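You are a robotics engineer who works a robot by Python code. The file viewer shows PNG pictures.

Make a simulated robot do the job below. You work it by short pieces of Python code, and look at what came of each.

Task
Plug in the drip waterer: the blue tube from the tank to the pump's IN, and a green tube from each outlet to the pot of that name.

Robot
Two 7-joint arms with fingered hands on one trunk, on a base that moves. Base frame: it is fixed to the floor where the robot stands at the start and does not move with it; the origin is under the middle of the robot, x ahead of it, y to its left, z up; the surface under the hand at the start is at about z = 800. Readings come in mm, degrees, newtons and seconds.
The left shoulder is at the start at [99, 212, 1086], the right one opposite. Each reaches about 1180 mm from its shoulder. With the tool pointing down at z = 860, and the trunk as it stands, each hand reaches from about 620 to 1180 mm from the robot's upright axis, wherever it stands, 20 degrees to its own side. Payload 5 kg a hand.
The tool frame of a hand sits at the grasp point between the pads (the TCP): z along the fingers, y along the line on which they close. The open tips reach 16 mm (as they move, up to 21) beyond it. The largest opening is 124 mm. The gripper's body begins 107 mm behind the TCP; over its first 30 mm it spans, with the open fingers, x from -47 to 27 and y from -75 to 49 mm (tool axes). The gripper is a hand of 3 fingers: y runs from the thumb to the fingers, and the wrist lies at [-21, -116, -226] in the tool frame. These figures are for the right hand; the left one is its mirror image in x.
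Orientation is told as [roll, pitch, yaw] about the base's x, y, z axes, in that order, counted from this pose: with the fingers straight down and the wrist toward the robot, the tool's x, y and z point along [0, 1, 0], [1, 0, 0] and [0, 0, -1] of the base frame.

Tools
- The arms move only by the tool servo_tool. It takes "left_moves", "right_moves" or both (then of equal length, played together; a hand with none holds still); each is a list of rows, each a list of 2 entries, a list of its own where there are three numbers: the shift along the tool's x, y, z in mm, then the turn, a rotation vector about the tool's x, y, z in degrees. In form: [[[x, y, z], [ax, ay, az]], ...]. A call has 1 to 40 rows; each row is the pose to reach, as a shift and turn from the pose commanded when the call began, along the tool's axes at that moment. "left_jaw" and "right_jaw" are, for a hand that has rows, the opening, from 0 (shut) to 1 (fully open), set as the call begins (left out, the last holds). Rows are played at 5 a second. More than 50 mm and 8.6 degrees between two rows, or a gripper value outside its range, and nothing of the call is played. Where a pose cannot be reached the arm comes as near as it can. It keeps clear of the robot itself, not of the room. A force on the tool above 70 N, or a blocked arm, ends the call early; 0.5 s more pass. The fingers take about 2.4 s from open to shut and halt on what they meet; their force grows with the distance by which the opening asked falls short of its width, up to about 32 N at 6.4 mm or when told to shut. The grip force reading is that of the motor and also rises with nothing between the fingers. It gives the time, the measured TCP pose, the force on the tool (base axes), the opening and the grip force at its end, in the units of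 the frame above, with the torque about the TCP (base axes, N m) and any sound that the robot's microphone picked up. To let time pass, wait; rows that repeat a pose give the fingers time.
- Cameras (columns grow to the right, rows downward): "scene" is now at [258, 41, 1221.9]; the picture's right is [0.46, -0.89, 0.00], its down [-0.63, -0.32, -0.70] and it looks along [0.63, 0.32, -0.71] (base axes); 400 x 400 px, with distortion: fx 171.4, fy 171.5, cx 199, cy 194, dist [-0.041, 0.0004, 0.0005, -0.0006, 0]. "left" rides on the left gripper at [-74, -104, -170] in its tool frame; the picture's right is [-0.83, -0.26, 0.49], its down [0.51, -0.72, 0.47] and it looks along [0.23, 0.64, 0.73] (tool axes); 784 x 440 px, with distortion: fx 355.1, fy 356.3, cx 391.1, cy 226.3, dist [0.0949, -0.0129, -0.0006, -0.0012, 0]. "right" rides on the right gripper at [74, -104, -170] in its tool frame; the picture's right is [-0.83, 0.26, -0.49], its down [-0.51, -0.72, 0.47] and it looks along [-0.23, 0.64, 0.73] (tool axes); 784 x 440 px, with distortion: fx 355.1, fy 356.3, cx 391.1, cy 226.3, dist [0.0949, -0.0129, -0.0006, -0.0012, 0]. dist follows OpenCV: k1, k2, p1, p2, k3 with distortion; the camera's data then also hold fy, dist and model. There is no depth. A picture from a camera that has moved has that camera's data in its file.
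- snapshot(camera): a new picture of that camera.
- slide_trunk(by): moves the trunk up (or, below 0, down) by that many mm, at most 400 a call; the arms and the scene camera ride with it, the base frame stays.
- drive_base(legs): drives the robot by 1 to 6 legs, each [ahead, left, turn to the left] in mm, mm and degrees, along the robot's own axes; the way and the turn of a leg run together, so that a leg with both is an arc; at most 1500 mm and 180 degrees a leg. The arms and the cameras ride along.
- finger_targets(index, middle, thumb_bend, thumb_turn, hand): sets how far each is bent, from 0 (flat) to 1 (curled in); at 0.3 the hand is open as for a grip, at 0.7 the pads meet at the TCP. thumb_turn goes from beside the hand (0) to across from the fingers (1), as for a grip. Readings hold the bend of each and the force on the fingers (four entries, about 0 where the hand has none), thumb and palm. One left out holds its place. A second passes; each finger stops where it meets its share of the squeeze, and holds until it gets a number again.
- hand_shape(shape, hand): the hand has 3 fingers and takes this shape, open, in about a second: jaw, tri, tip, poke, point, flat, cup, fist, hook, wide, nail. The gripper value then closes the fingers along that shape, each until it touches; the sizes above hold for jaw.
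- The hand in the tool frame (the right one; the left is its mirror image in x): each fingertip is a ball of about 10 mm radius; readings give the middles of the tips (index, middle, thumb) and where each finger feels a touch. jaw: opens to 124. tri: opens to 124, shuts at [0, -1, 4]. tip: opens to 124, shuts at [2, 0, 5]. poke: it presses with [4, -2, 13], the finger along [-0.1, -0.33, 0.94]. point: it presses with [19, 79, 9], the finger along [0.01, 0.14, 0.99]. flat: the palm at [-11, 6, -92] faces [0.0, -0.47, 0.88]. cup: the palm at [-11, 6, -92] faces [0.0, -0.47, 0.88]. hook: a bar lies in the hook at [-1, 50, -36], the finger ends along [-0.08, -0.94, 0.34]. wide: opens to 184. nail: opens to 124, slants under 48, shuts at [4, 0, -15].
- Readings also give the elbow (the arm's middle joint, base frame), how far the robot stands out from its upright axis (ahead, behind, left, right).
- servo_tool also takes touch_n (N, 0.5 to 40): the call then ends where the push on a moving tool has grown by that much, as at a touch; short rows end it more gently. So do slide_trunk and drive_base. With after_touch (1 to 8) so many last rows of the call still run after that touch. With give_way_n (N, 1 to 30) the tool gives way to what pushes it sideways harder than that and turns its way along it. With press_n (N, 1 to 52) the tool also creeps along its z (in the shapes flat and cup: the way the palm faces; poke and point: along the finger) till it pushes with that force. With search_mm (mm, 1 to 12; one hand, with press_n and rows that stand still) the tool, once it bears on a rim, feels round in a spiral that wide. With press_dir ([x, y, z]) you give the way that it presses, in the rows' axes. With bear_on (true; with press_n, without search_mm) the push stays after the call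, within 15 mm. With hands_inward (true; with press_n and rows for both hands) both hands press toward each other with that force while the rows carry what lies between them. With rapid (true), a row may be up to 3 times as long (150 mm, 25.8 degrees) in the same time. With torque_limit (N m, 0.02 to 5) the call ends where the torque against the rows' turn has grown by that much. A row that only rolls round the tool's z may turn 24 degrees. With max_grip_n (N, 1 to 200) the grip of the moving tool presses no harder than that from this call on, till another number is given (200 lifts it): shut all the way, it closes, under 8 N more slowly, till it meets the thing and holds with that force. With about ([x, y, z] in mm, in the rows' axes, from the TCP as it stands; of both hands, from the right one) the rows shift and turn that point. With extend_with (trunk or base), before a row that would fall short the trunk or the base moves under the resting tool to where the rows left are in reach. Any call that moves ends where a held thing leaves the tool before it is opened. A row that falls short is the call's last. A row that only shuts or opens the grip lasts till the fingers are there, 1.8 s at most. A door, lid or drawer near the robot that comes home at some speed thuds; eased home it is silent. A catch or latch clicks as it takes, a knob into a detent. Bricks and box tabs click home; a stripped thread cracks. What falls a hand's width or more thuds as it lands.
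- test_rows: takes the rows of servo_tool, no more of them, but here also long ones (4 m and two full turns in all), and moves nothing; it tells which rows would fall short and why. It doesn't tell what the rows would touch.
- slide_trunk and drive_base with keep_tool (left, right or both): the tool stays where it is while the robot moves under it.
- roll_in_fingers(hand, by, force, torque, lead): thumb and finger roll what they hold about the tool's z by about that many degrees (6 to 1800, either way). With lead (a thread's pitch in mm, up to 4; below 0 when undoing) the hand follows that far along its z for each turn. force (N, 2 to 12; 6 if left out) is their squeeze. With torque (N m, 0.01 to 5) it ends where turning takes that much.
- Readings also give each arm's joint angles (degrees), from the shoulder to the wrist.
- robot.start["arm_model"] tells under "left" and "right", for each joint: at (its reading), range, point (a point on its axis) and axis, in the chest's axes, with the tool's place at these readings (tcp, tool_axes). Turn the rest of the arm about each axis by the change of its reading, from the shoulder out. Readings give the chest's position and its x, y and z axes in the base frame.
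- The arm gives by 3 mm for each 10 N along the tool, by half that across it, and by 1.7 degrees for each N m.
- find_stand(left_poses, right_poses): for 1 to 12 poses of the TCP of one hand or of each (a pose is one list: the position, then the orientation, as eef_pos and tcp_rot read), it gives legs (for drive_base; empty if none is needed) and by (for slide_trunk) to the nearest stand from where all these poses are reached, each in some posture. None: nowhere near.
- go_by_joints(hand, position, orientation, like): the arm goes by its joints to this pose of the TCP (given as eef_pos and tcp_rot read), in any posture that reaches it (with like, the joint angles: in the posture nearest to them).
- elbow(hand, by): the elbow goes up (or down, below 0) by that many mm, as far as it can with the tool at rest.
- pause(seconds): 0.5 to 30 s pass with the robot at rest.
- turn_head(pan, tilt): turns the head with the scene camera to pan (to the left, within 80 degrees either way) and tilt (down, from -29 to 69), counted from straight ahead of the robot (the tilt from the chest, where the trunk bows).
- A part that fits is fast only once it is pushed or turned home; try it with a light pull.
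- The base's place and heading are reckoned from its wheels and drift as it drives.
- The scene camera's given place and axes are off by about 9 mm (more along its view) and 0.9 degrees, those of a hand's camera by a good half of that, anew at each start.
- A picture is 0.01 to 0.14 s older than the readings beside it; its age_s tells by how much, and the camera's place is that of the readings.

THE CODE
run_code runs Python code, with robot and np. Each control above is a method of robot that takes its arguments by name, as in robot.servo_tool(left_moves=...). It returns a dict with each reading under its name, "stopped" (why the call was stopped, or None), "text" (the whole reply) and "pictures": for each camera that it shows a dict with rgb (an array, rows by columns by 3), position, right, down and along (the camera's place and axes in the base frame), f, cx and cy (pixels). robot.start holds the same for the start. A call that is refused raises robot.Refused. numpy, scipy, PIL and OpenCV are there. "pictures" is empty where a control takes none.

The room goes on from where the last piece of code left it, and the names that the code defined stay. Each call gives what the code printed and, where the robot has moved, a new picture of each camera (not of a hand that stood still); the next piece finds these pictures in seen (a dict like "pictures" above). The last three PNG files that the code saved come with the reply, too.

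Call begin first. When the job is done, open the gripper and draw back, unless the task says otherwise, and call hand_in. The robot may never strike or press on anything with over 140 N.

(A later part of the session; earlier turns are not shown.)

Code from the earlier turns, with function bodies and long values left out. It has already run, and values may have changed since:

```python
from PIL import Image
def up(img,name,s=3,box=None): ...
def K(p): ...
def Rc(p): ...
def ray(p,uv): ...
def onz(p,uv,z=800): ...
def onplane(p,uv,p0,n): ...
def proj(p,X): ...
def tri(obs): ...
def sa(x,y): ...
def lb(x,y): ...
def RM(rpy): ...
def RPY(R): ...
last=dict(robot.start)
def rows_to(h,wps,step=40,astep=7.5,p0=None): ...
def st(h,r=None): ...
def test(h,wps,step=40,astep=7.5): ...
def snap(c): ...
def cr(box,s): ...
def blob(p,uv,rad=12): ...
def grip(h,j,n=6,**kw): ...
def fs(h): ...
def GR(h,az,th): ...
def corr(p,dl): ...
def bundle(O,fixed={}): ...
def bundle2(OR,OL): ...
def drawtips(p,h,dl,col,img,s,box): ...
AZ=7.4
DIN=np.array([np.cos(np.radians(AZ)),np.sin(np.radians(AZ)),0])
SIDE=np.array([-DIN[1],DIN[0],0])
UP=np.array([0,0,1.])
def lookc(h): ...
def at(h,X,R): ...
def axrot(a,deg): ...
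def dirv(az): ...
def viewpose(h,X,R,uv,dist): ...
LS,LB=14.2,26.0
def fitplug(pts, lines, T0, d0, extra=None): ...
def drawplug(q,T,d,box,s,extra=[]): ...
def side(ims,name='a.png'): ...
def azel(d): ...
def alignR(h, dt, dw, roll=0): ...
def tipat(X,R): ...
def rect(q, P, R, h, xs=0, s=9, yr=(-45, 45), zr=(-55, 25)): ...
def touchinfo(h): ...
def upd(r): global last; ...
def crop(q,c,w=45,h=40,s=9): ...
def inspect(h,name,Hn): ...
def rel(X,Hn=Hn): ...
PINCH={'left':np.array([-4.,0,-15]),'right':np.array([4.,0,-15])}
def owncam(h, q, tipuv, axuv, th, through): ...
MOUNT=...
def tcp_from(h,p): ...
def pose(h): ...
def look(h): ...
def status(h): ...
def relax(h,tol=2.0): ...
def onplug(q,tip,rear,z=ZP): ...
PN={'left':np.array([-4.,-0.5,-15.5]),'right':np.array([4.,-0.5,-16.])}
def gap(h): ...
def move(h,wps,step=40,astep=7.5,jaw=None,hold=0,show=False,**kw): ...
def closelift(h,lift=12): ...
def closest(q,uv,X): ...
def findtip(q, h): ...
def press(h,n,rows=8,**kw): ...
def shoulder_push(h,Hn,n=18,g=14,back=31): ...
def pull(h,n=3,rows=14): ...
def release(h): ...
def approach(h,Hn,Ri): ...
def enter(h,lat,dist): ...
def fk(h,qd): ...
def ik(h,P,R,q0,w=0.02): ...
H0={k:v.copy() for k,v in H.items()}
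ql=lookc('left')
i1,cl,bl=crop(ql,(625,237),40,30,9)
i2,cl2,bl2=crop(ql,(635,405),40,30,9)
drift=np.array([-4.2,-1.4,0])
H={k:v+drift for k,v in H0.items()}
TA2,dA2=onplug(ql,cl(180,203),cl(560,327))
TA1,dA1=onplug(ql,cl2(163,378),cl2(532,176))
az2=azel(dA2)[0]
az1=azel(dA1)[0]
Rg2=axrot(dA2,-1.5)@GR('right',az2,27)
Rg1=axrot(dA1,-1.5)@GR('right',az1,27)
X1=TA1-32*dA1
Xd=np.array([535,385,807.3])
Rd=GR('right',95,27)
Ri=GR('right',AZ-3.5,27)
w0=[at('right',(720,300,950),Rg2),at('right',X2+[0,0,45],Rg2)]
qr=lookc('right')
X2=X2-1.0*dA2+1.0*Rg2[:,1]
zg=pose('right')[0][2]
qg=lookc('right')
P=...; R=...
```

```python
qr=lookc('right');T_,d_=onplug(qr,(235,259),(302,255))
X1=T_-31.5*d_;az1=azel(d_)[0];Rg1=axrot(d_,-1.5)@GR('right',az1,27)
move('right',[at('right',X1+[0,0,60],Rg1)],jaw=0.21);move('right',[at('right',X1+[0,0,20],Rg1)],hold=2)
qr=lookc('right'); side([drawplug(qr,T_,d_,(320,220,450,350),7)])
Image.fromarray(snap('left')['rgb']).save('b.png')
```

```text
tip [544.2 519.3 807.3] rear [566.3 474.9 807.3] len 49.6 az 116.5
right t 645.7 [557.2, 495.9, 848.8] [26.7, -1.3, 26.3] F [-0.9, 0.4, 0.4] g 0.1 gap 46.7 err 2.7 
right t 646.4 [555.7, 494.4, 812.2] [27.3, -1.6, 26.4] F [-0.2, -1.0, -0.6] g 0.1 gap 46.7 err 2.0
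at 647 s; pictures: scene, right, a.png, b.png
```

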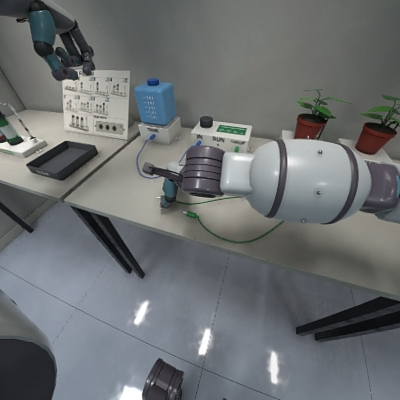

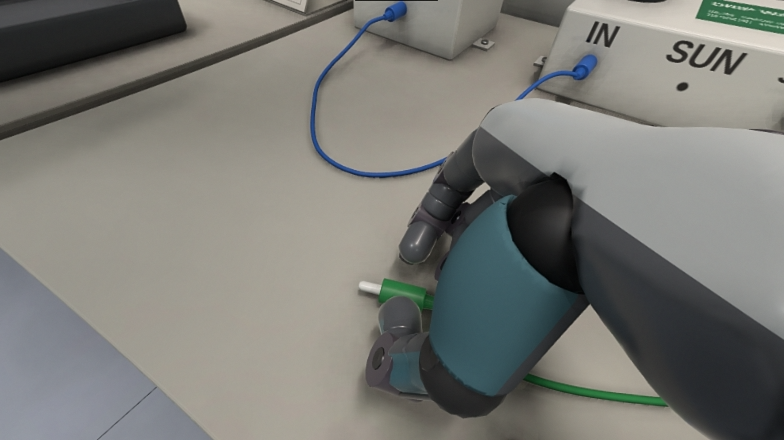

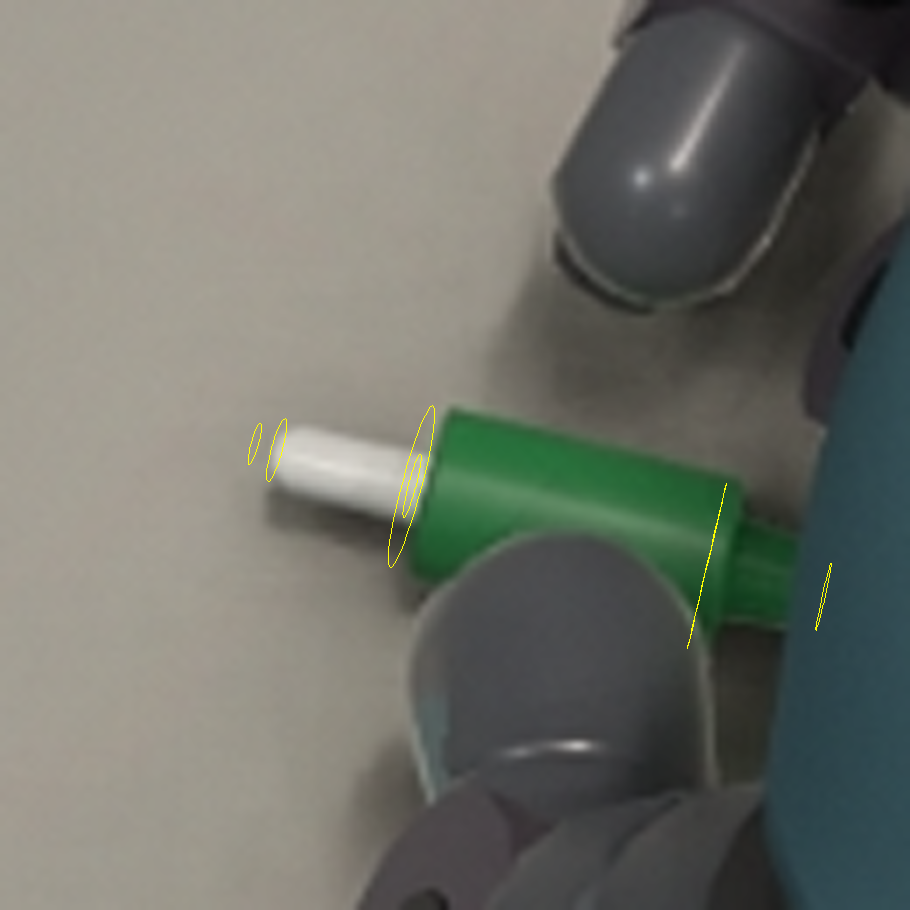

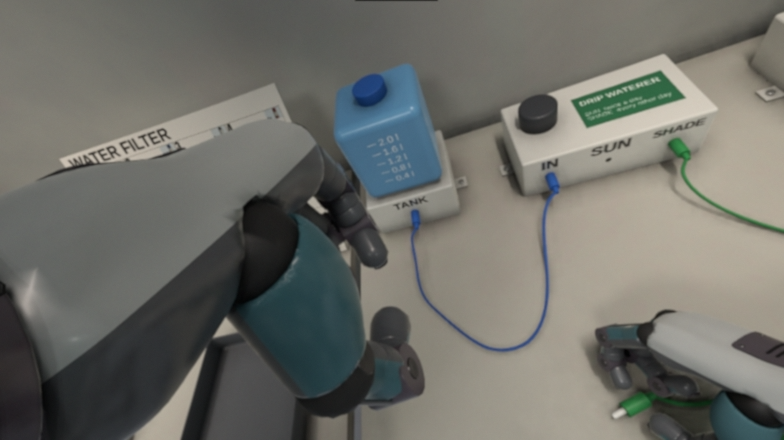

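```python
X1=X1-2.5*d_
move('right',[at('right',X1+[0,0,9],Rg1),at('right',X1+[0,0,-1],Rg1)],step=2,touch_n=2.5);touchinfo('right')
closelift('right')
P,R=pose('right');move('right',[(P+[55,-30,35],axrot(UP,-30)@R)],step=10,astep=4)
P,R=pose('right');Xp=P+R@np.array([20,0,-3]);print(Xp)
Pv,Rv,cam=viewpose('left',Xp,RM((0,-30,-60)),(582,200),270);print(Pv,cam,Pv+Rv@np.array([21,-116,-226]),'right cam',P+R@MOUNT['right'][0])
test('left',[((620,640,1020),RM((0,-15,-35))),(Pv,Rv)])
```

```text
right t 649.6 [559.2, 493.3, 796.7] [27.3, -1.5, 26.4] F [0.3, 0.3, 0.7] g 0.0 gap 47.0 err 6.5 stopped in row 11 (right hand): the force on the tool changed by as much as was asked; the commanded pose now lies on the row's line, as far along as the tool got
pinch [560.6 489.6 812. ] touch [None, None, [-4.1, -25.9, -5.7]] [0.1, 0.0, 0.0, 0.0, 0.9, 0.0] tips [[4.1, 22.5, -14.5], [3.3, -24.4, -17.1]] w 25.9 g 0.0
pinch [560.4 489.3 811.6] touch [[5.7, 4.7, -12.4], None, [1.3, -10.9, -13.3]] [4.9, 0.0, 0.0, 0.0, 5.2, 0.1] tips [[6.6, 11.8, -13.6], [2.6, -17.9, -17.7]] w 6.9 g 5.3
right t 654.2 [559.1, 492.3, 806.2] [27.3, -1.5, 26.4] F [0.1, -0.2, -0.1] g 5.1 gap 29.7 err 1.6 
pinch [559.5 487.5 823.6] touch [[3.8, 4.4, -11.6], None, [3.1, -9.2, -12.0]] [10.4, 0.0, 0.1, 0.1, 10.7, 0.0] tips [[5.6, 11.4, -14.3], [2.8, -17.5, -15.4]] w 4.4 g 11.9
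gap 29.1
right t 657.6 [613.7, 462.2, 842.6] [27.3, -1.4, -3.3] F [-0.6, 0.5, -0.2] g 12.6 gap 29.1 err 0.9 
[614.6 479.5 854.6]
[707.  583.7 883.9] [549.9 705.9 986.7] [ 618.5  779.  1021.6] right cam [ 505.9  457.3 1024.7]
every row is in reach
left fingertips at the last pose, as now bent (base frame): [[711.0, 567.0, 910.0], [702.0, 616.0, 933.0], [689.0, 606.0, 886.0]]
at 658 s; pictures: scene, right
```

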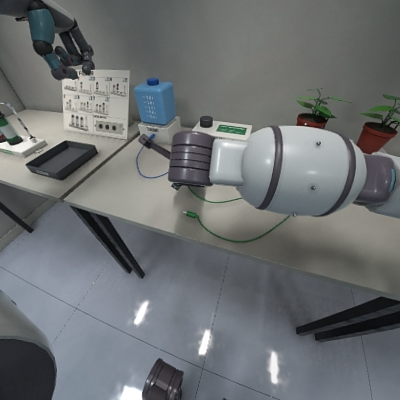

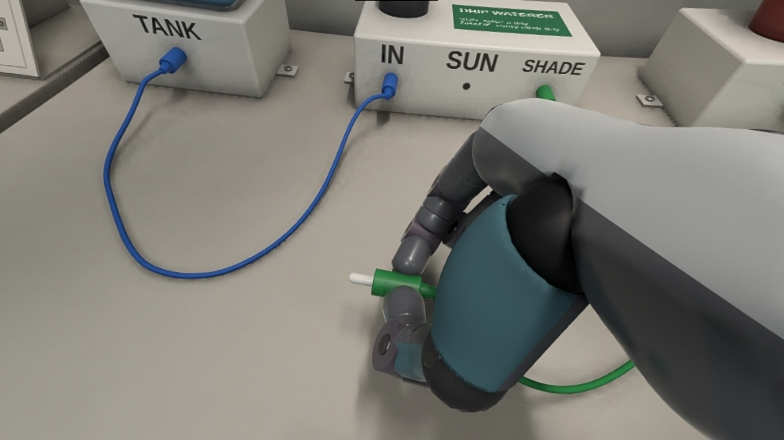

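```python
print(ik('left',Pv,Rv,np.array(last['left_joint angles'])))
move('left',[((620,640,1020),RM((0,-15,-35)))]);print(last['left_elbow'])
move('left',[(Pv,Rv)]);print(last['left_elbow'])
qr=lookc('right');ql=lookc('left');touchinfo('right')
i1,c_,br=crop(qr,(390,283));i2,cl,bl=crop(ql,proj(ql,Xp));side([i1],'a.png');side([i2],'b.png')
```

```text
(array([-35.6,  96.1,  66.1, 102.6, 154. , -43.3, -75.2]), np.float64(0.046344941123427505), array([ 191.2,  880.6, 1075.6]))
left t 659.7 [620.5, 638.4, 1020.3] [-0.1, -15.3, -34.8] F [0.3, 0.3, 0.7] g 0.1 gap 51.1 err 1.7 
[107.4, 888.0, 1030.6]
left t 661.2 [707.4, 582.6, 880.1] [0.1, -29.9, -60.0] F [0.3, -0.2, -0.8] g 0.0 gap 51.1 err 3.9 
[194.8, 879.5, 1104.0]
pinch [613.  459.4 858.7] touch [[4.2, 3.8, -11.3], None, [2.7, -8.7, -11.8]] [10.3, 0.0, 0.1, 0.0, 10.6, 0.0] tips [[5.6, 11.4, -14.3], [2.8, -17.5, -15.4]] w 4.3 g 12.2
at 662 s; pictures: scene, left, a.png, b.png
```

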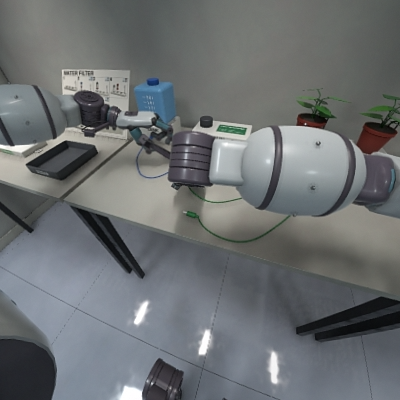

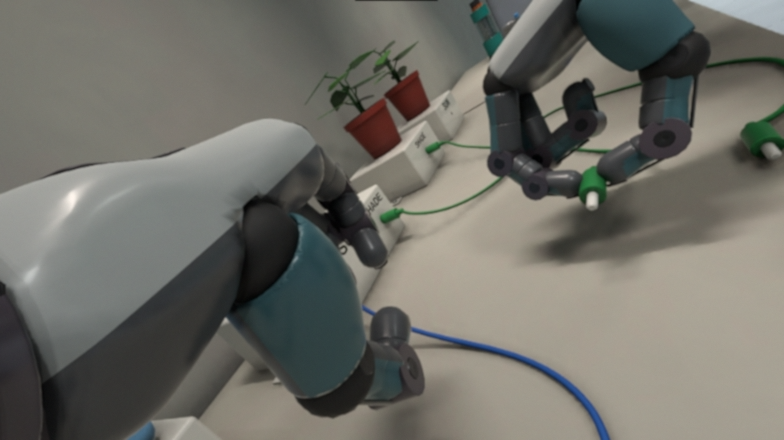

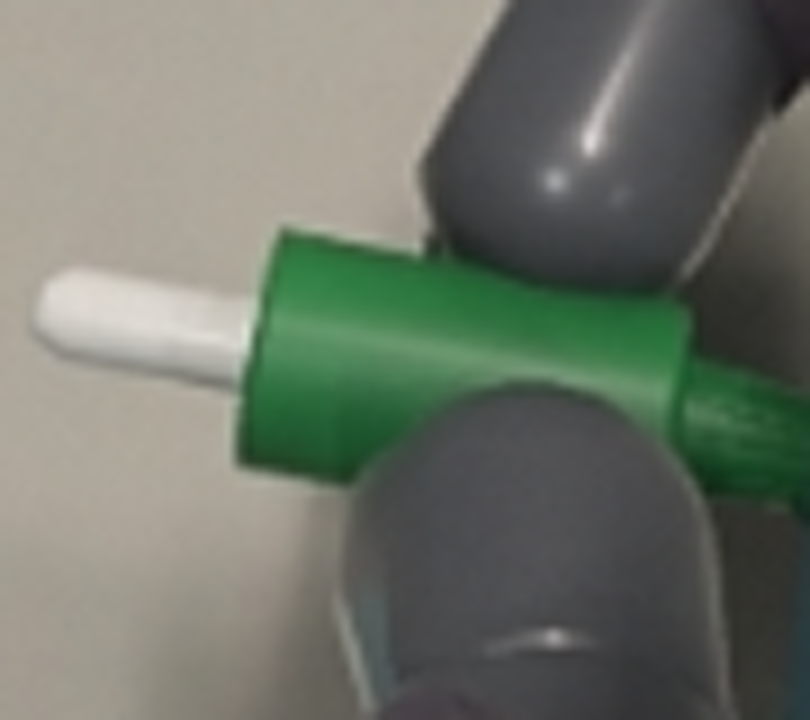

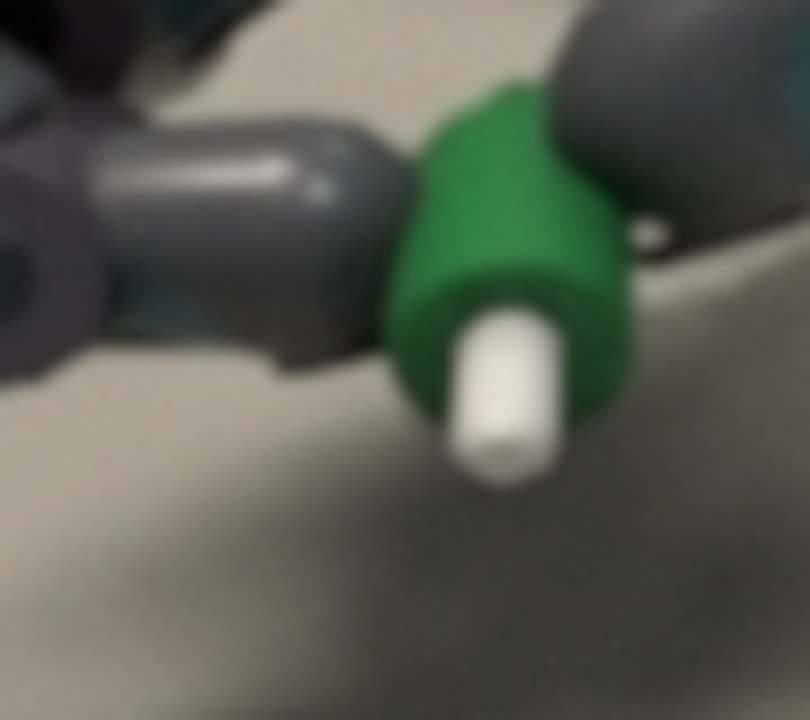

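```python
T,d=fitplug([(qr,c_(35,312),0),(ql,cl(503,458),0),(ql,cl(509,348),LS),(qr,c_(258,347),LS)],[(qr,c_(235,342)),(qr,c_(790,432)),(qr,c_(690,420))],Xp,dirv(88))
P,R=qr['tcp'];Tt=R.T@(T-P);dt=R.T@d;print(azel(d),Tt,dt.round(3).tolist(),Tt-33*dt)
move('left',[((640,680,1000),RM((0,-20,-45))),((560,720,1120),RM((0,0,-20)))])
Ri=alignR('right',dt,DIN);print(RPY(Ri));Hn=H['SUN'].copy()
wl=[tipat((700,400,880),alignR('right',dt,dirv(45))),tipat((760,250,885),alignR('right',dt,dirv(5))),tipat((790,40,875),alignR('right',dt,dirv(0))),tipat(Hn-90*DIN+15*UP,Ri),tipat(Hn-45*DIN,Ri)]
test('right',wl+[tipat(Hn+18*DIN,Ri)])
```

```text
res [0.0, -0.13, 0.2, 0.07, -0.23, -0.08, 0.02, -0.0, -0.16, -0.24, 0.24, -0.2, -0.05] off [-1.3 -0.3]
(np.float64(92.5), np.float64(-1.1)) [31.1 -6.4  3.5] [0.878, -0.102, 0.467] [  2.1  -3.  -11.9]
left t 664.9 [561.7, 717.3, 1123.4] [-0.2, 0.4, -20.0] F [0.6, -0.7, -0.7] g 0.0 gap 51.1 err 4.7 
[ 28.    0.  -88.4]
right hand would fall short: row 10, 11, 12, 13, 14, 15, 16, 17, 18, 19, 20 (row 10: joint 6, 7 at its end (1 is at the shoulder); short by 7.0 mm and 2.0 degrees; another posture of the arm reaches the last pose; with extend_with the robot looks for a place from which the rows are in reach)
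right fingertips at the last pose, as now bent (base frame): [[933.0, -108.0, 846.0], [889.0, -95.0, 888.0], [929.0, -80.0, 847.0]]
at 665 s; pictures: scene, left
```

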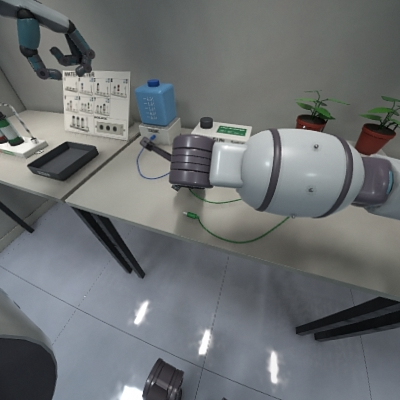

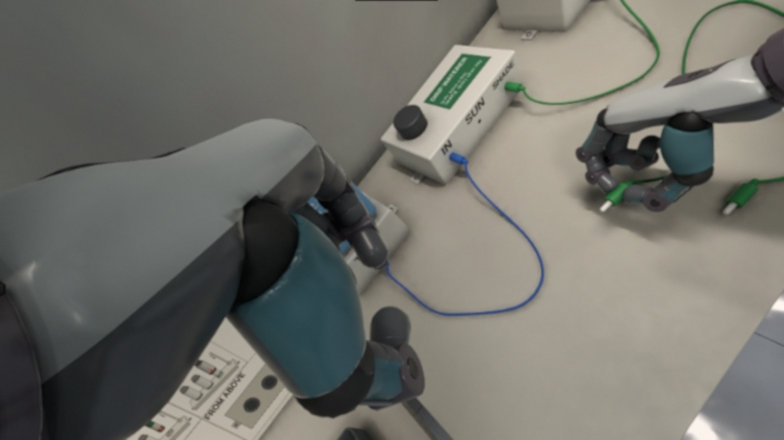

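```python
wl=[tipat((700,400,880),alignR('right',dt,dirv(55))),tipat((760,250,885),alignR('right',dt,dirv(35))),tipat((800,40,875),alignR('right',dt,dirv(22))),tipat(Hn-90*DIN+15*UP,Ri),tipat(Hn-45*DIN,Ri)]
test('right',wl+[tipat(Hn+18*DIN,Ri)]);print(last['right_joint angles'])
print(ik('right',*tipat(Hn+14*DIN,Ri),np.array([140,50,-100,110,60,-90,160.])))
```

```text
every row is in reach
right fingertips at the last pose, as now bent (base frame): [[933.0, -108.0, 846.0], [889.0, -95.0, 888.0], [929.0, -80.0, 847.0]]
[121.2, 12.8, -90.1, 119.8, 39.1, -83.9, 121.3]
(array([ 135.4,   39.7, -108.5,   91.2,   53.5,  -92. ,  152.3]), np.float64(0.002016991857192124), array([ 498.9, -292.2, 1115.5]))
at 665 s; pictures: scene
```

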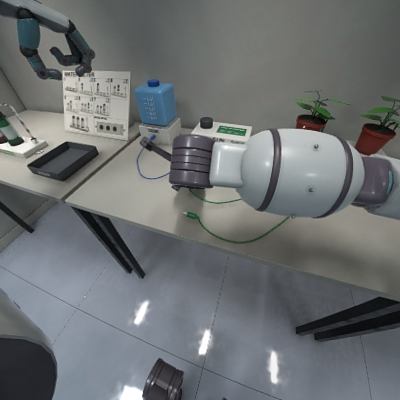

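```python
r=move('right',wl[:2],step=15,astep=4)
if not r['stopped']: r=move('right',wl[2:],step=15,astep=4)
touchinfo('right');print(last['right_joint angles'])
def inspect(h,name,Hn):
    q=lookc(h);P,R=q['tcp'];T=P+R@Tt;d=R@dt
    uv=proj(q,Hn);b=blob(q,uv,10)
    e=T-Hn
    print('hole pred',uv,'seen',b,'at z',onz(q,b,Hn[2]),'| tip rel (along,side,up)',np.array([e@DIN,e@SIDE,e[2]]),azel(d))
    box=(370,235,510,365) if h=='left' else (255,235,415,335)
    side([drawplug(q,T,d,box,7,[Hn])],name);return q,b
Hn[2]=840.5
qa,ba=inspect('right','a.png',Hn)
```

```text
right t 669.7 [736.1, 231.4, 873.7] [28.0, -0.2, -60.9] F [0.2, -0.1, -0.6] g 5.9 gap 29.1 err 2.0 
right t 675.7 [874.1, -106.3, 829.1] [27.9, -0.2, -88.6] F [0.1, 0.1, -0.4] g 5.5 gap 29.1 err 1.9 
pinch [ 870.2 -106.3  844.3] touch [[4.2, 4.3, -11.3], None, [3.0, -9.3, -12.9]] [5.5, 0.1, 0.1, 0.0, 5.6, 0.0] tips [[5.6, 11.4, -14.3], [2.8, -17.5, -15.4]] w 5.4 g 5.5
[123.4, 46.5, -91.4, 101.6, 44.4, -103.2, 149.7]
hole pred [270.6 265.9] seen [266.2 264.1] at z [949.4 -92.7 840.5] | tip rel (along,side,up) [-44.8  -0.4   0.3] (np.float64(7.2), np.float64(-0.1))
at 676 s; pictures: scene, right, a.png
```

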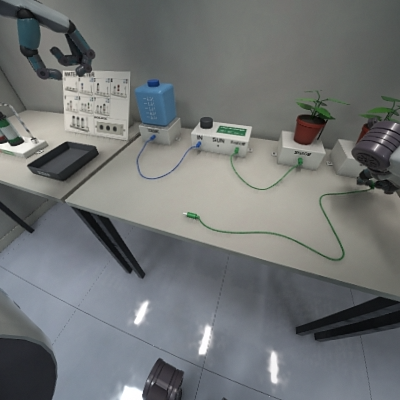

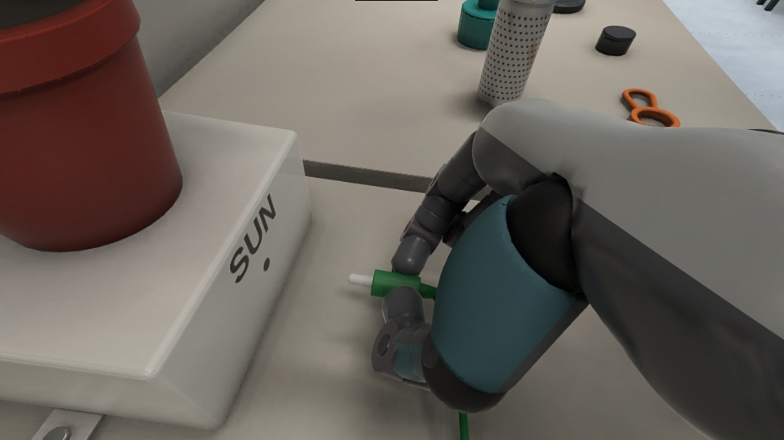

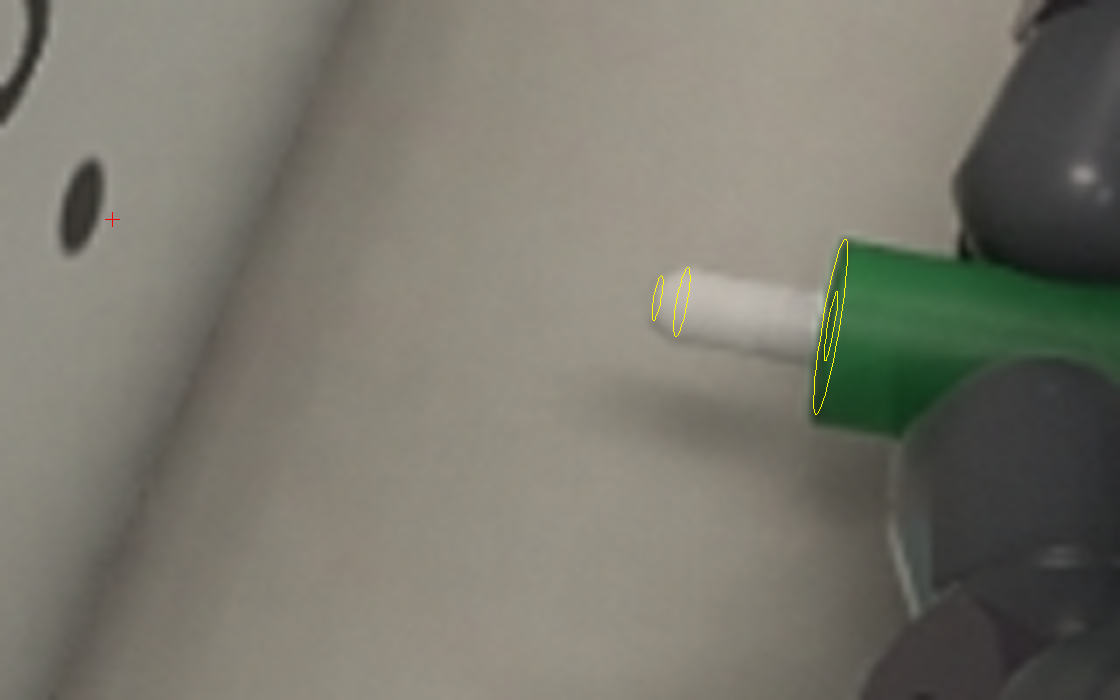

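```python
P,R=qa['tcp'];Tt=R.T@(closest(qa,cr((255,235),7)(656,304),P+R@Tt)-P);print(Tt)
Hn=onz(qa,ba,840.8)
grip('right',0.0,5,max_grip_n=18);touchinfo('right')
q,lat,dist=approach('right',Hn,Ri)
if np.linalg.norm(lat)<2.0:
    r=enter('right',lat,dist)
    qr=lookc('right');side([crop(qr,(375,280),50,35,8)[0]],'b.png')
```

```text
[30.9 -6.8  3.7]
pinch [ 869.  -105.3  845.4] touch [[5.5, 3.9, -12.4], None, [3.0, -9.1, -12.6]] [8.0, 0.0, 0.1, 0.0, 8.0, 0.0] tips [[5.6, 11.4, -14.3], [2.8, -17.5, -15.4]] w 4.9 g 7.9
right t 678.8 [906.7, -103.7, 830.2] [27.9, -0.2, -88.7] F [-0.2, -0.5, -0.5] g 8.0 gap 29.1 err 1.9 
hole pred [323.8 277.1] seen [323.9 276.3] at z [949.4 -93.1 840.8] | tip rel (along,side,up) [-13.9  -1.2   1.3] (np.float64(7.3), np.float64(-0.2))
lateral correction [-0.1, 0.77, -1.03]
right t 683.0 [924.9, -98.7, 827.4] [27.9, 0.1, -88.1] F [-1.0, 2.4, 0.8] g 15.5 gap 29.1 err 3.6 stopped in row 15 (right hand): the force on the tool changed by as much as was asked; the commanded pose now lies on the row's line, as far along as the tool got
press 5 F [-2.7  1.6  0.7] tip [ 6.6  1.7 -1.5] g 18.2 gap 29.1
at 686 s; pictures: scene, right, a.png, b.png
```

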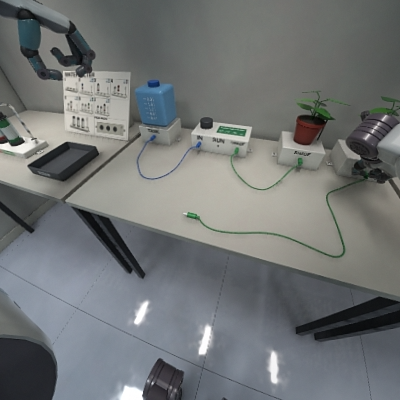

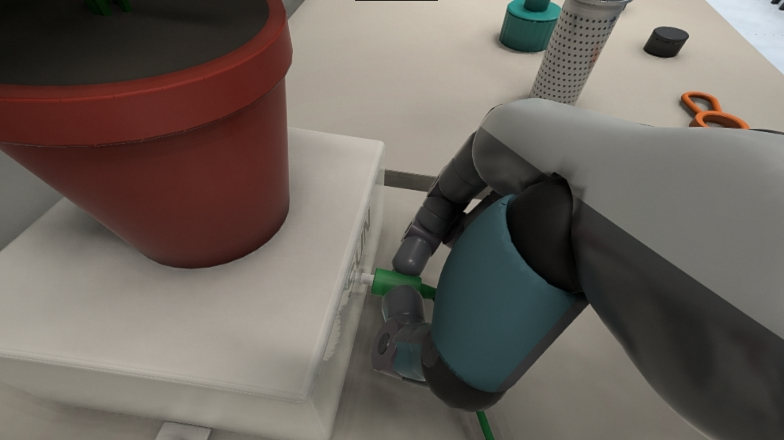

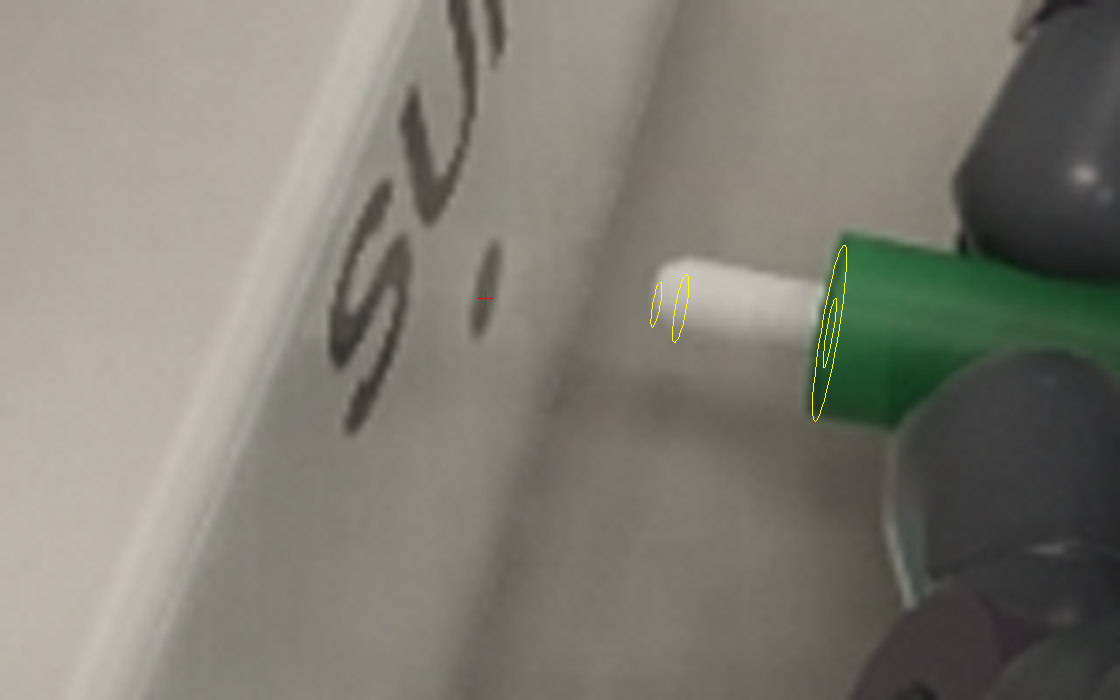

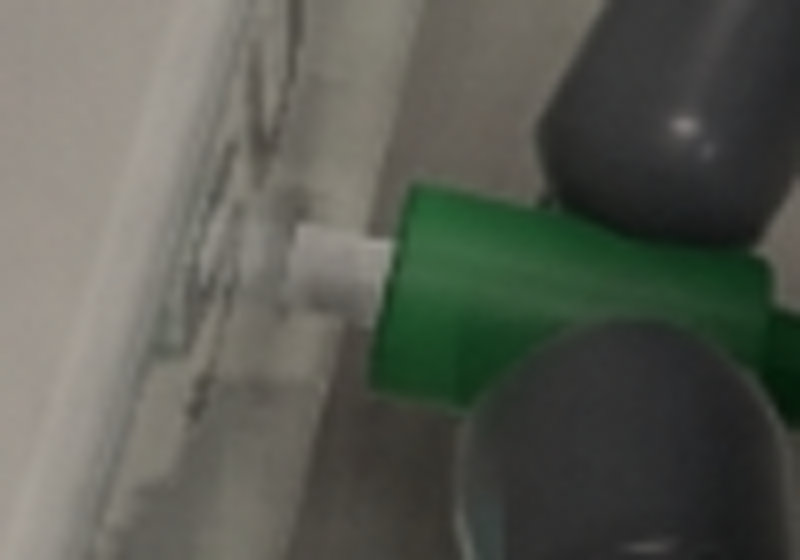

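```python
P,R=pose('right');move('right',[(P+0.7*SIDE+0.3*UP,R)])
r=press('right',15,20);touchinfo('right')
qr=lookc('right');side([crop(qr,(375,280),50,35,10)[0]])
```

```text
right t 686.5 [927.5, -98.5, 828.5] [27.9, 0.0, -88.1] F [-3.7, 0.3, -0.7] g 18.2 gap 29.1 err 1.9 
press 15 F [-10.1   0.5   0.7] tip [15.7  0.6  0.8] g 18.2 gap 29.0 heard: snap
pinch [931.9 -97.2 846.4] touch [[5.0, 4.0, -10.3], None, [4.5, -9.1, -10.4]] [19.2, 0.0, 0.0, 0.1, 17.9, 0.0] tips [[5.6, 11.4, -14.3], [1.5, -17.2, -16.6]] w 5.1 g 18.2
at 691 s; pictures: scene, right, a.png
```

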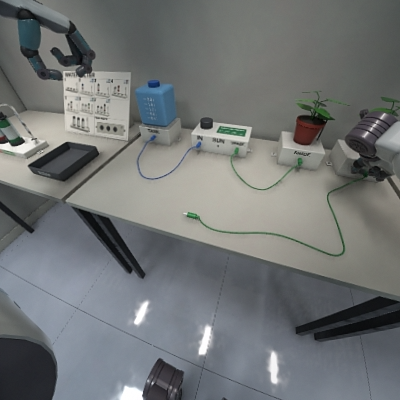

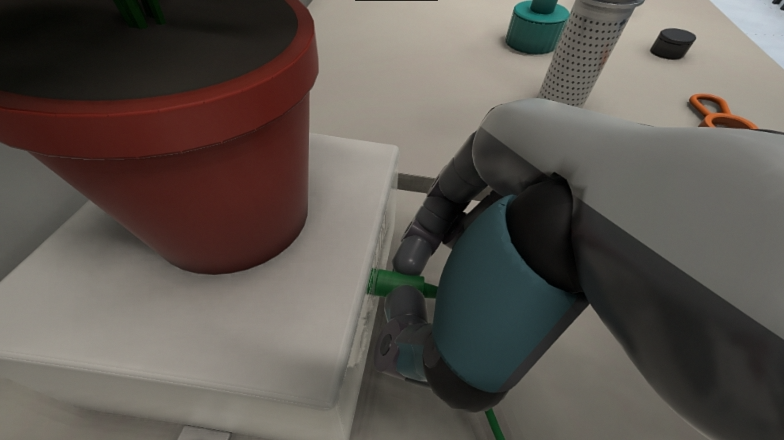

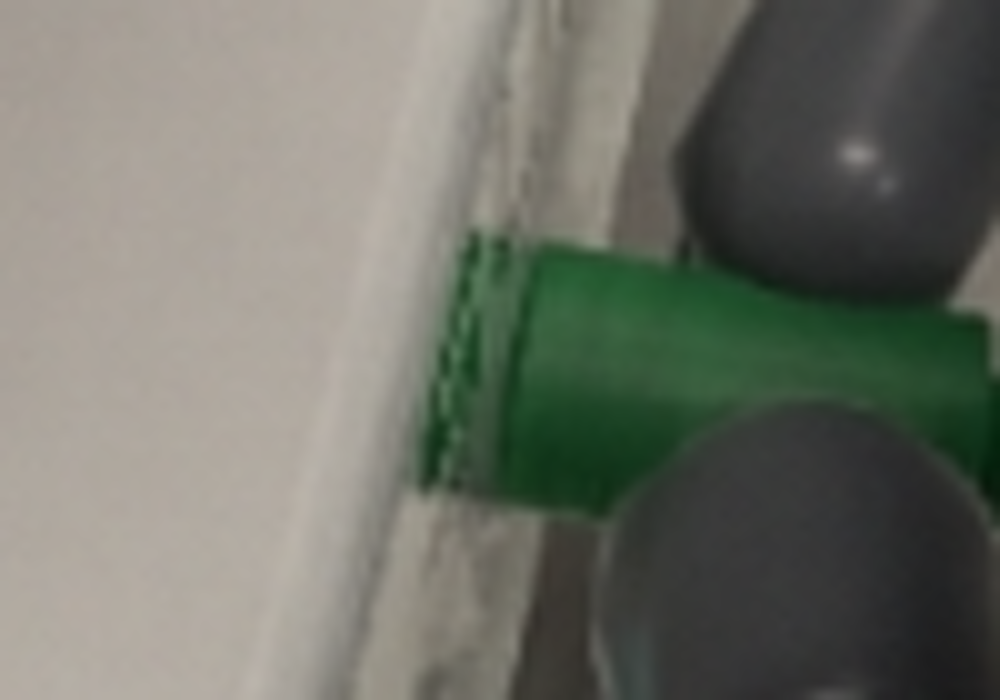

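```python
release('right')
Rg=GR('right',95,27)
wl=[at('right',(800,-50,930),GR('right',30,27)),at('right',(640,250,930),Rg),at('right',(560,320,870),Rg)]
test('right',wl);move('right',wl)
qr=lookc('right');i1,c_,br=crop(qr,proj(qr,(535,385,807)),60,45,7);side([i1])
```

```text
right t 691.8 [936.9, -97.2, 830.3] [28.0, 0.0, -88.1] F [-8.2, -0.6, 1.0] g 18.3 gap 29.0 err 3.5 
right t 697.6 [892.8, -103.7, 874.1] [28.0, 0.1, -88.2] F [0.3, 0.4, -0.2] g 0.1 gap 50.6 err 1.5 
every row is in reach
right fingertips at the last pose, as now bent (base frame): [[587.0, 324.0, 870.0], [561.0, 287.0, 900.0], [536.0, 318.0, 870.0]]
right t 701.4 [561.5, 324.7, 854.1] [27.1, 0.0, 4.7] F [-0.3, 0.7, 0.2] g 0.0 gap 50.6 err 1.7
at 702 s; pictures: scene, right, a.png
```

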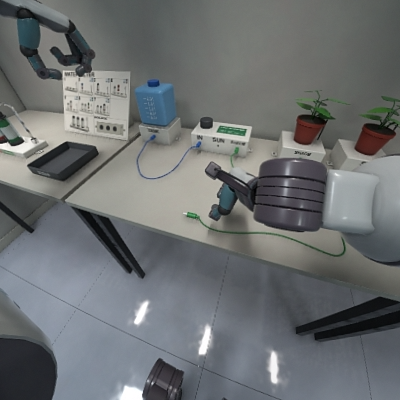

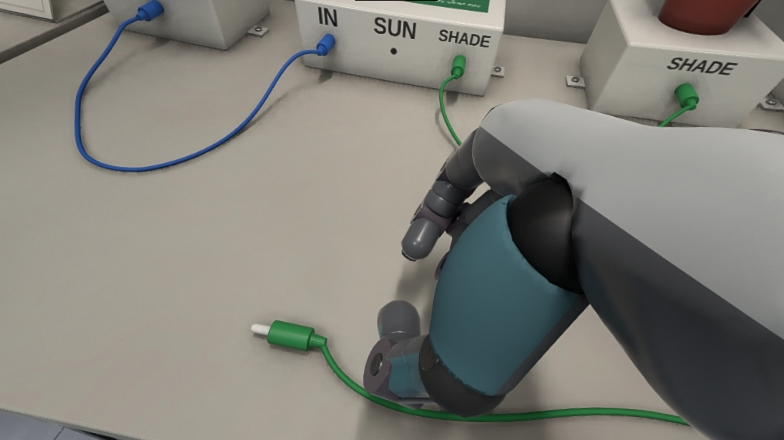

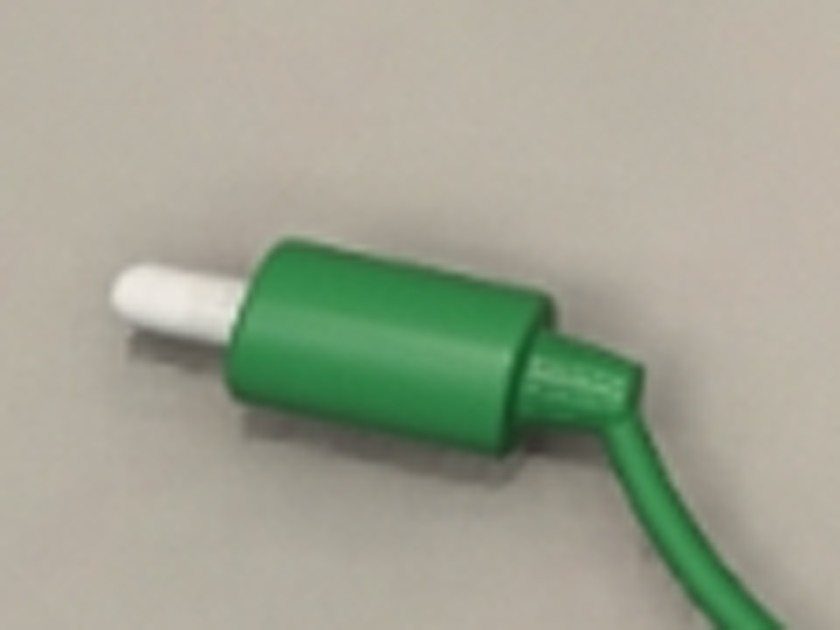

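```python
T_,d_=onplug(qr,c_(117,295),c_(632,393))
H['pSUN']=onz(qr,blob(qr,(393,50),7),840.5);print(H['pSUN'],H0['pSUN']+drift)
X1=T_-32*d_;az1=azel(d_)[0];Rg1=axrot(d_,-1.5)@GR('right',az1,27)
move('right',[at('right',X1+[0,0,50],Rg1)],jaw=0.21);move('right',[at('right',X1+[0,0,20],Rg1)],hold=2)
qr=lookc('right'); side([drawplug(qr,T_,d_,(320,220,450,350),7)])
Ri=GR('right',AZ-5.5,28)
test('right',[at('right',(620,420,860),GR('right',80,27)),at('right',(720,430,865),GR('right',35,27)),at('right',H['pSUN']-110*DIN,Ri),at('right',H['pSUN']-12*DIN,Ri)])
```

```text
tip [527.2 412.8 807.3] rear [535.6 363.5 807.3] len 50.0 az 99.6
[881.4 442.3 840.5] [877.5 443.3 840.1]
right t 702.7 [531.6, 384.3, 840.6] [26.7, -1.6, 9.5] F [-0.6, -0.3, 0.4] g 0.0 gap 45.8 err 1.6 
right t 703.6 [533.2, 385.6, 809.7] [27.3, -1.4, 9.5] F [0.2, -1.0, -0.2] g 0.1 gap 46.6 err 1.7 
right hand would fall short: row 15 (row 15: joint 6, 7 at its end (1 is at the shoulder); short by 12.0 mm and 8.0 degrees; another posture of the arm reaches the last pose; with extend_with the robot looks for a place from which the rows are in reach)
right fingertips at the last pose, as now bent (base frame): [[870.0, 419.0, 837.0], [833.0, 445.0, 867.0], [866.0, 466.0, 838.0]]
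at 704 s; pictures: scene, right, a.png
```

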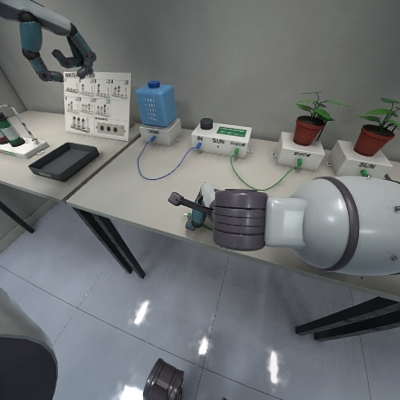

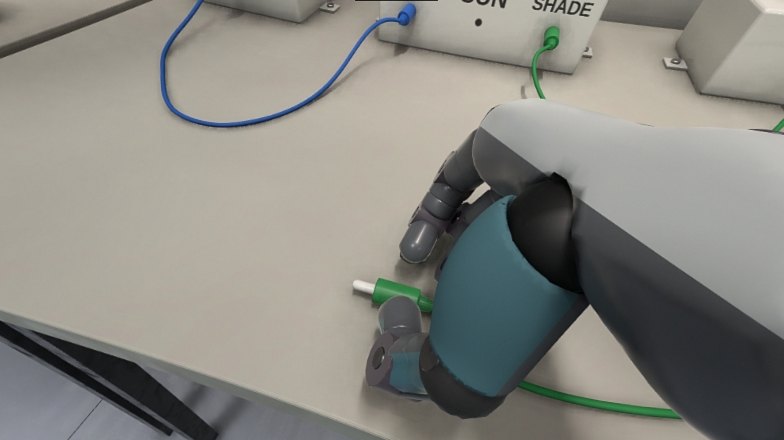

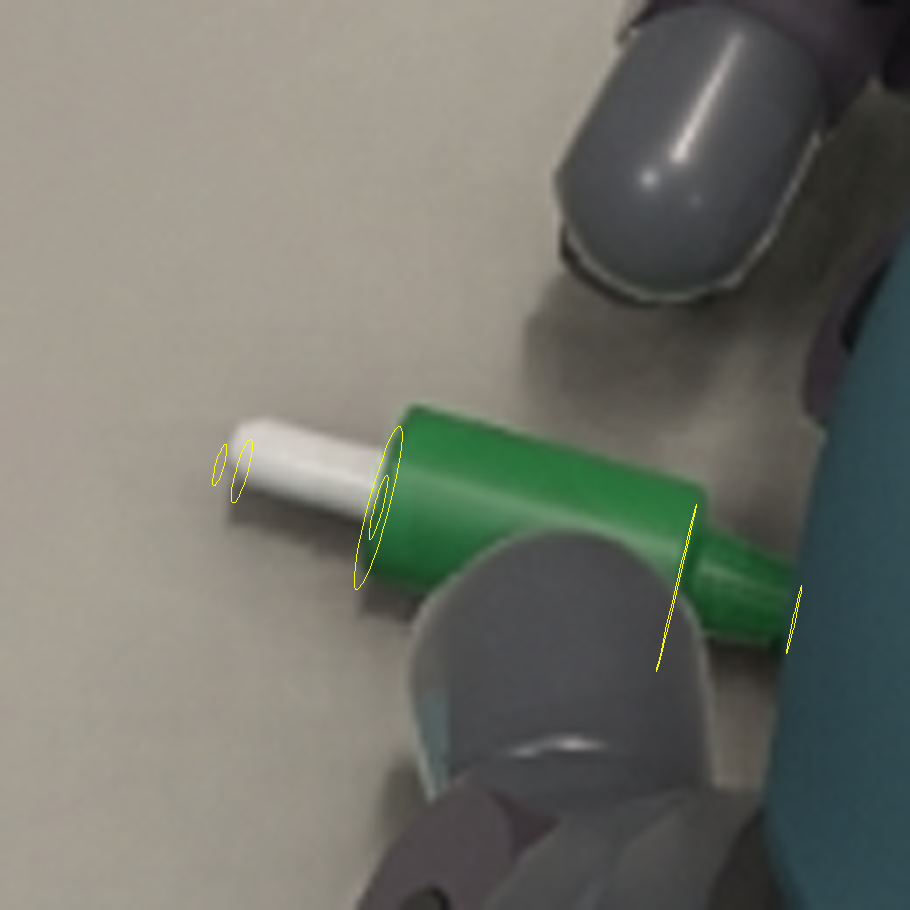

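```python
X1=X1-0.3*d_+1.2*Rg1[:,1]
move('right',[at('right',X1+[0,0,9],Rg1),at('right',X1+[0,0,-1],Rg1)],step=2,touch_n=2.5);touchinfo('right')
closelift('right')
P,R=pose('right');move('right',[(P+[30,10,30],axrot(UP,-5)@R),(np.array([613,425,842.]),axrot(UP,-18)@R)],step=12,astep=4)
P,R=pose('right');Xp=P+R@np.array([20,0,-3]);print(Xp)
Pv,Rv,cam=viewpose('left',Xp,RM((0,-30,-60)),(582,200),270);print(Pv,cam)
move('left',[((620,640,1020),RM((0,-15,-35))),(Pv,Rv)]);print(last['left_elbow'])
qr=lookc('right');ql=lookc('left');touchinfo('right')
i1,c_,br=crop(qr,(390,283));i2,cl,bl=crop(ql,proj(ql,Xp));side([i1],'a.png');side([i2],'b.png')
```

```text
right t 706.7 [532.0, 385.1, 795.5] [26.9, -1.1, 9.9] F [0.3, -0.4, 0.1] g 0.0 gap 46.2 err 5.6 stopped in row 10 (right hand): the force on the tool changed by as much as was asked; the commanded pose now lies on the row's line, as far along as the tool got
pinch [532.3 381.  813.1] touch None [0.1, 0.0, 0.0, 0.1, 0.1, 0.0] tips [[5.4, 22.4, -14.2], [2.5, -23.6, -16.8]] w 26.3 g 0.0
pinch [532.4 380.8 812.8] touch [[4.6, 4.9, -13.3], None, [0.8, -12.3, -12.1]] [4.9, 0.0, 0.1, 0.0, 5.5, 0.0] tips [[6.5, 12.1, -14.1], [2.4, -18.1, -16.6]] w 7.7 g 5.4
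right t 711.5 [532.4, 385.6, 807.5] [26.9, -1.1, 9.9] F [0.1, -0.1, -0.2] g 5.0 gap 30.0 err 1.6 
pinch [531.8 382.2 824.6] touch [[4.4, 4.4, -12.1], None, [3.5, -9.6, -13.4]] [10.2, 0.0, 0.1, 0.0, 10.1, 0.0] tips [[5.7, 11.1, -14.0], [2.2, -16.6, -16.2]] w 5.3 g 11.6
gap 28.0
right t 715.2 [612.8, 424.5, 840.1] [26.7, -1.2, -8.1] F [0.0, -0.2, 0.7] g 12.1 gap 28.0 err 2.0 
[615.5 441.4 851.9]
[707.9 545.5 881.2] [550.8 667.8 984. ]
left t 717.6 [707.7, 544.6, 883.5] [-0.2, -29.9, -59.7] F [-0.3, 0.5, 0.8] g 0.1 gap 51.1 err 2.5 
[210.5, 872.9, 1121.7]
pinch [612.  421.3 856.1] touch [[5.5, 4.1, -12.6], None, [3.1, -9.4, -13.1]] [10.3, 0.0, 0.0, 0.0, 9.9, 0.0] tips [[5.7, 11.1, -14.0], [3.1, -17.2, -17.7]] w 6.0 g 11.6
at 719 s; pictures: scene, right, left, a.png, b.png
```

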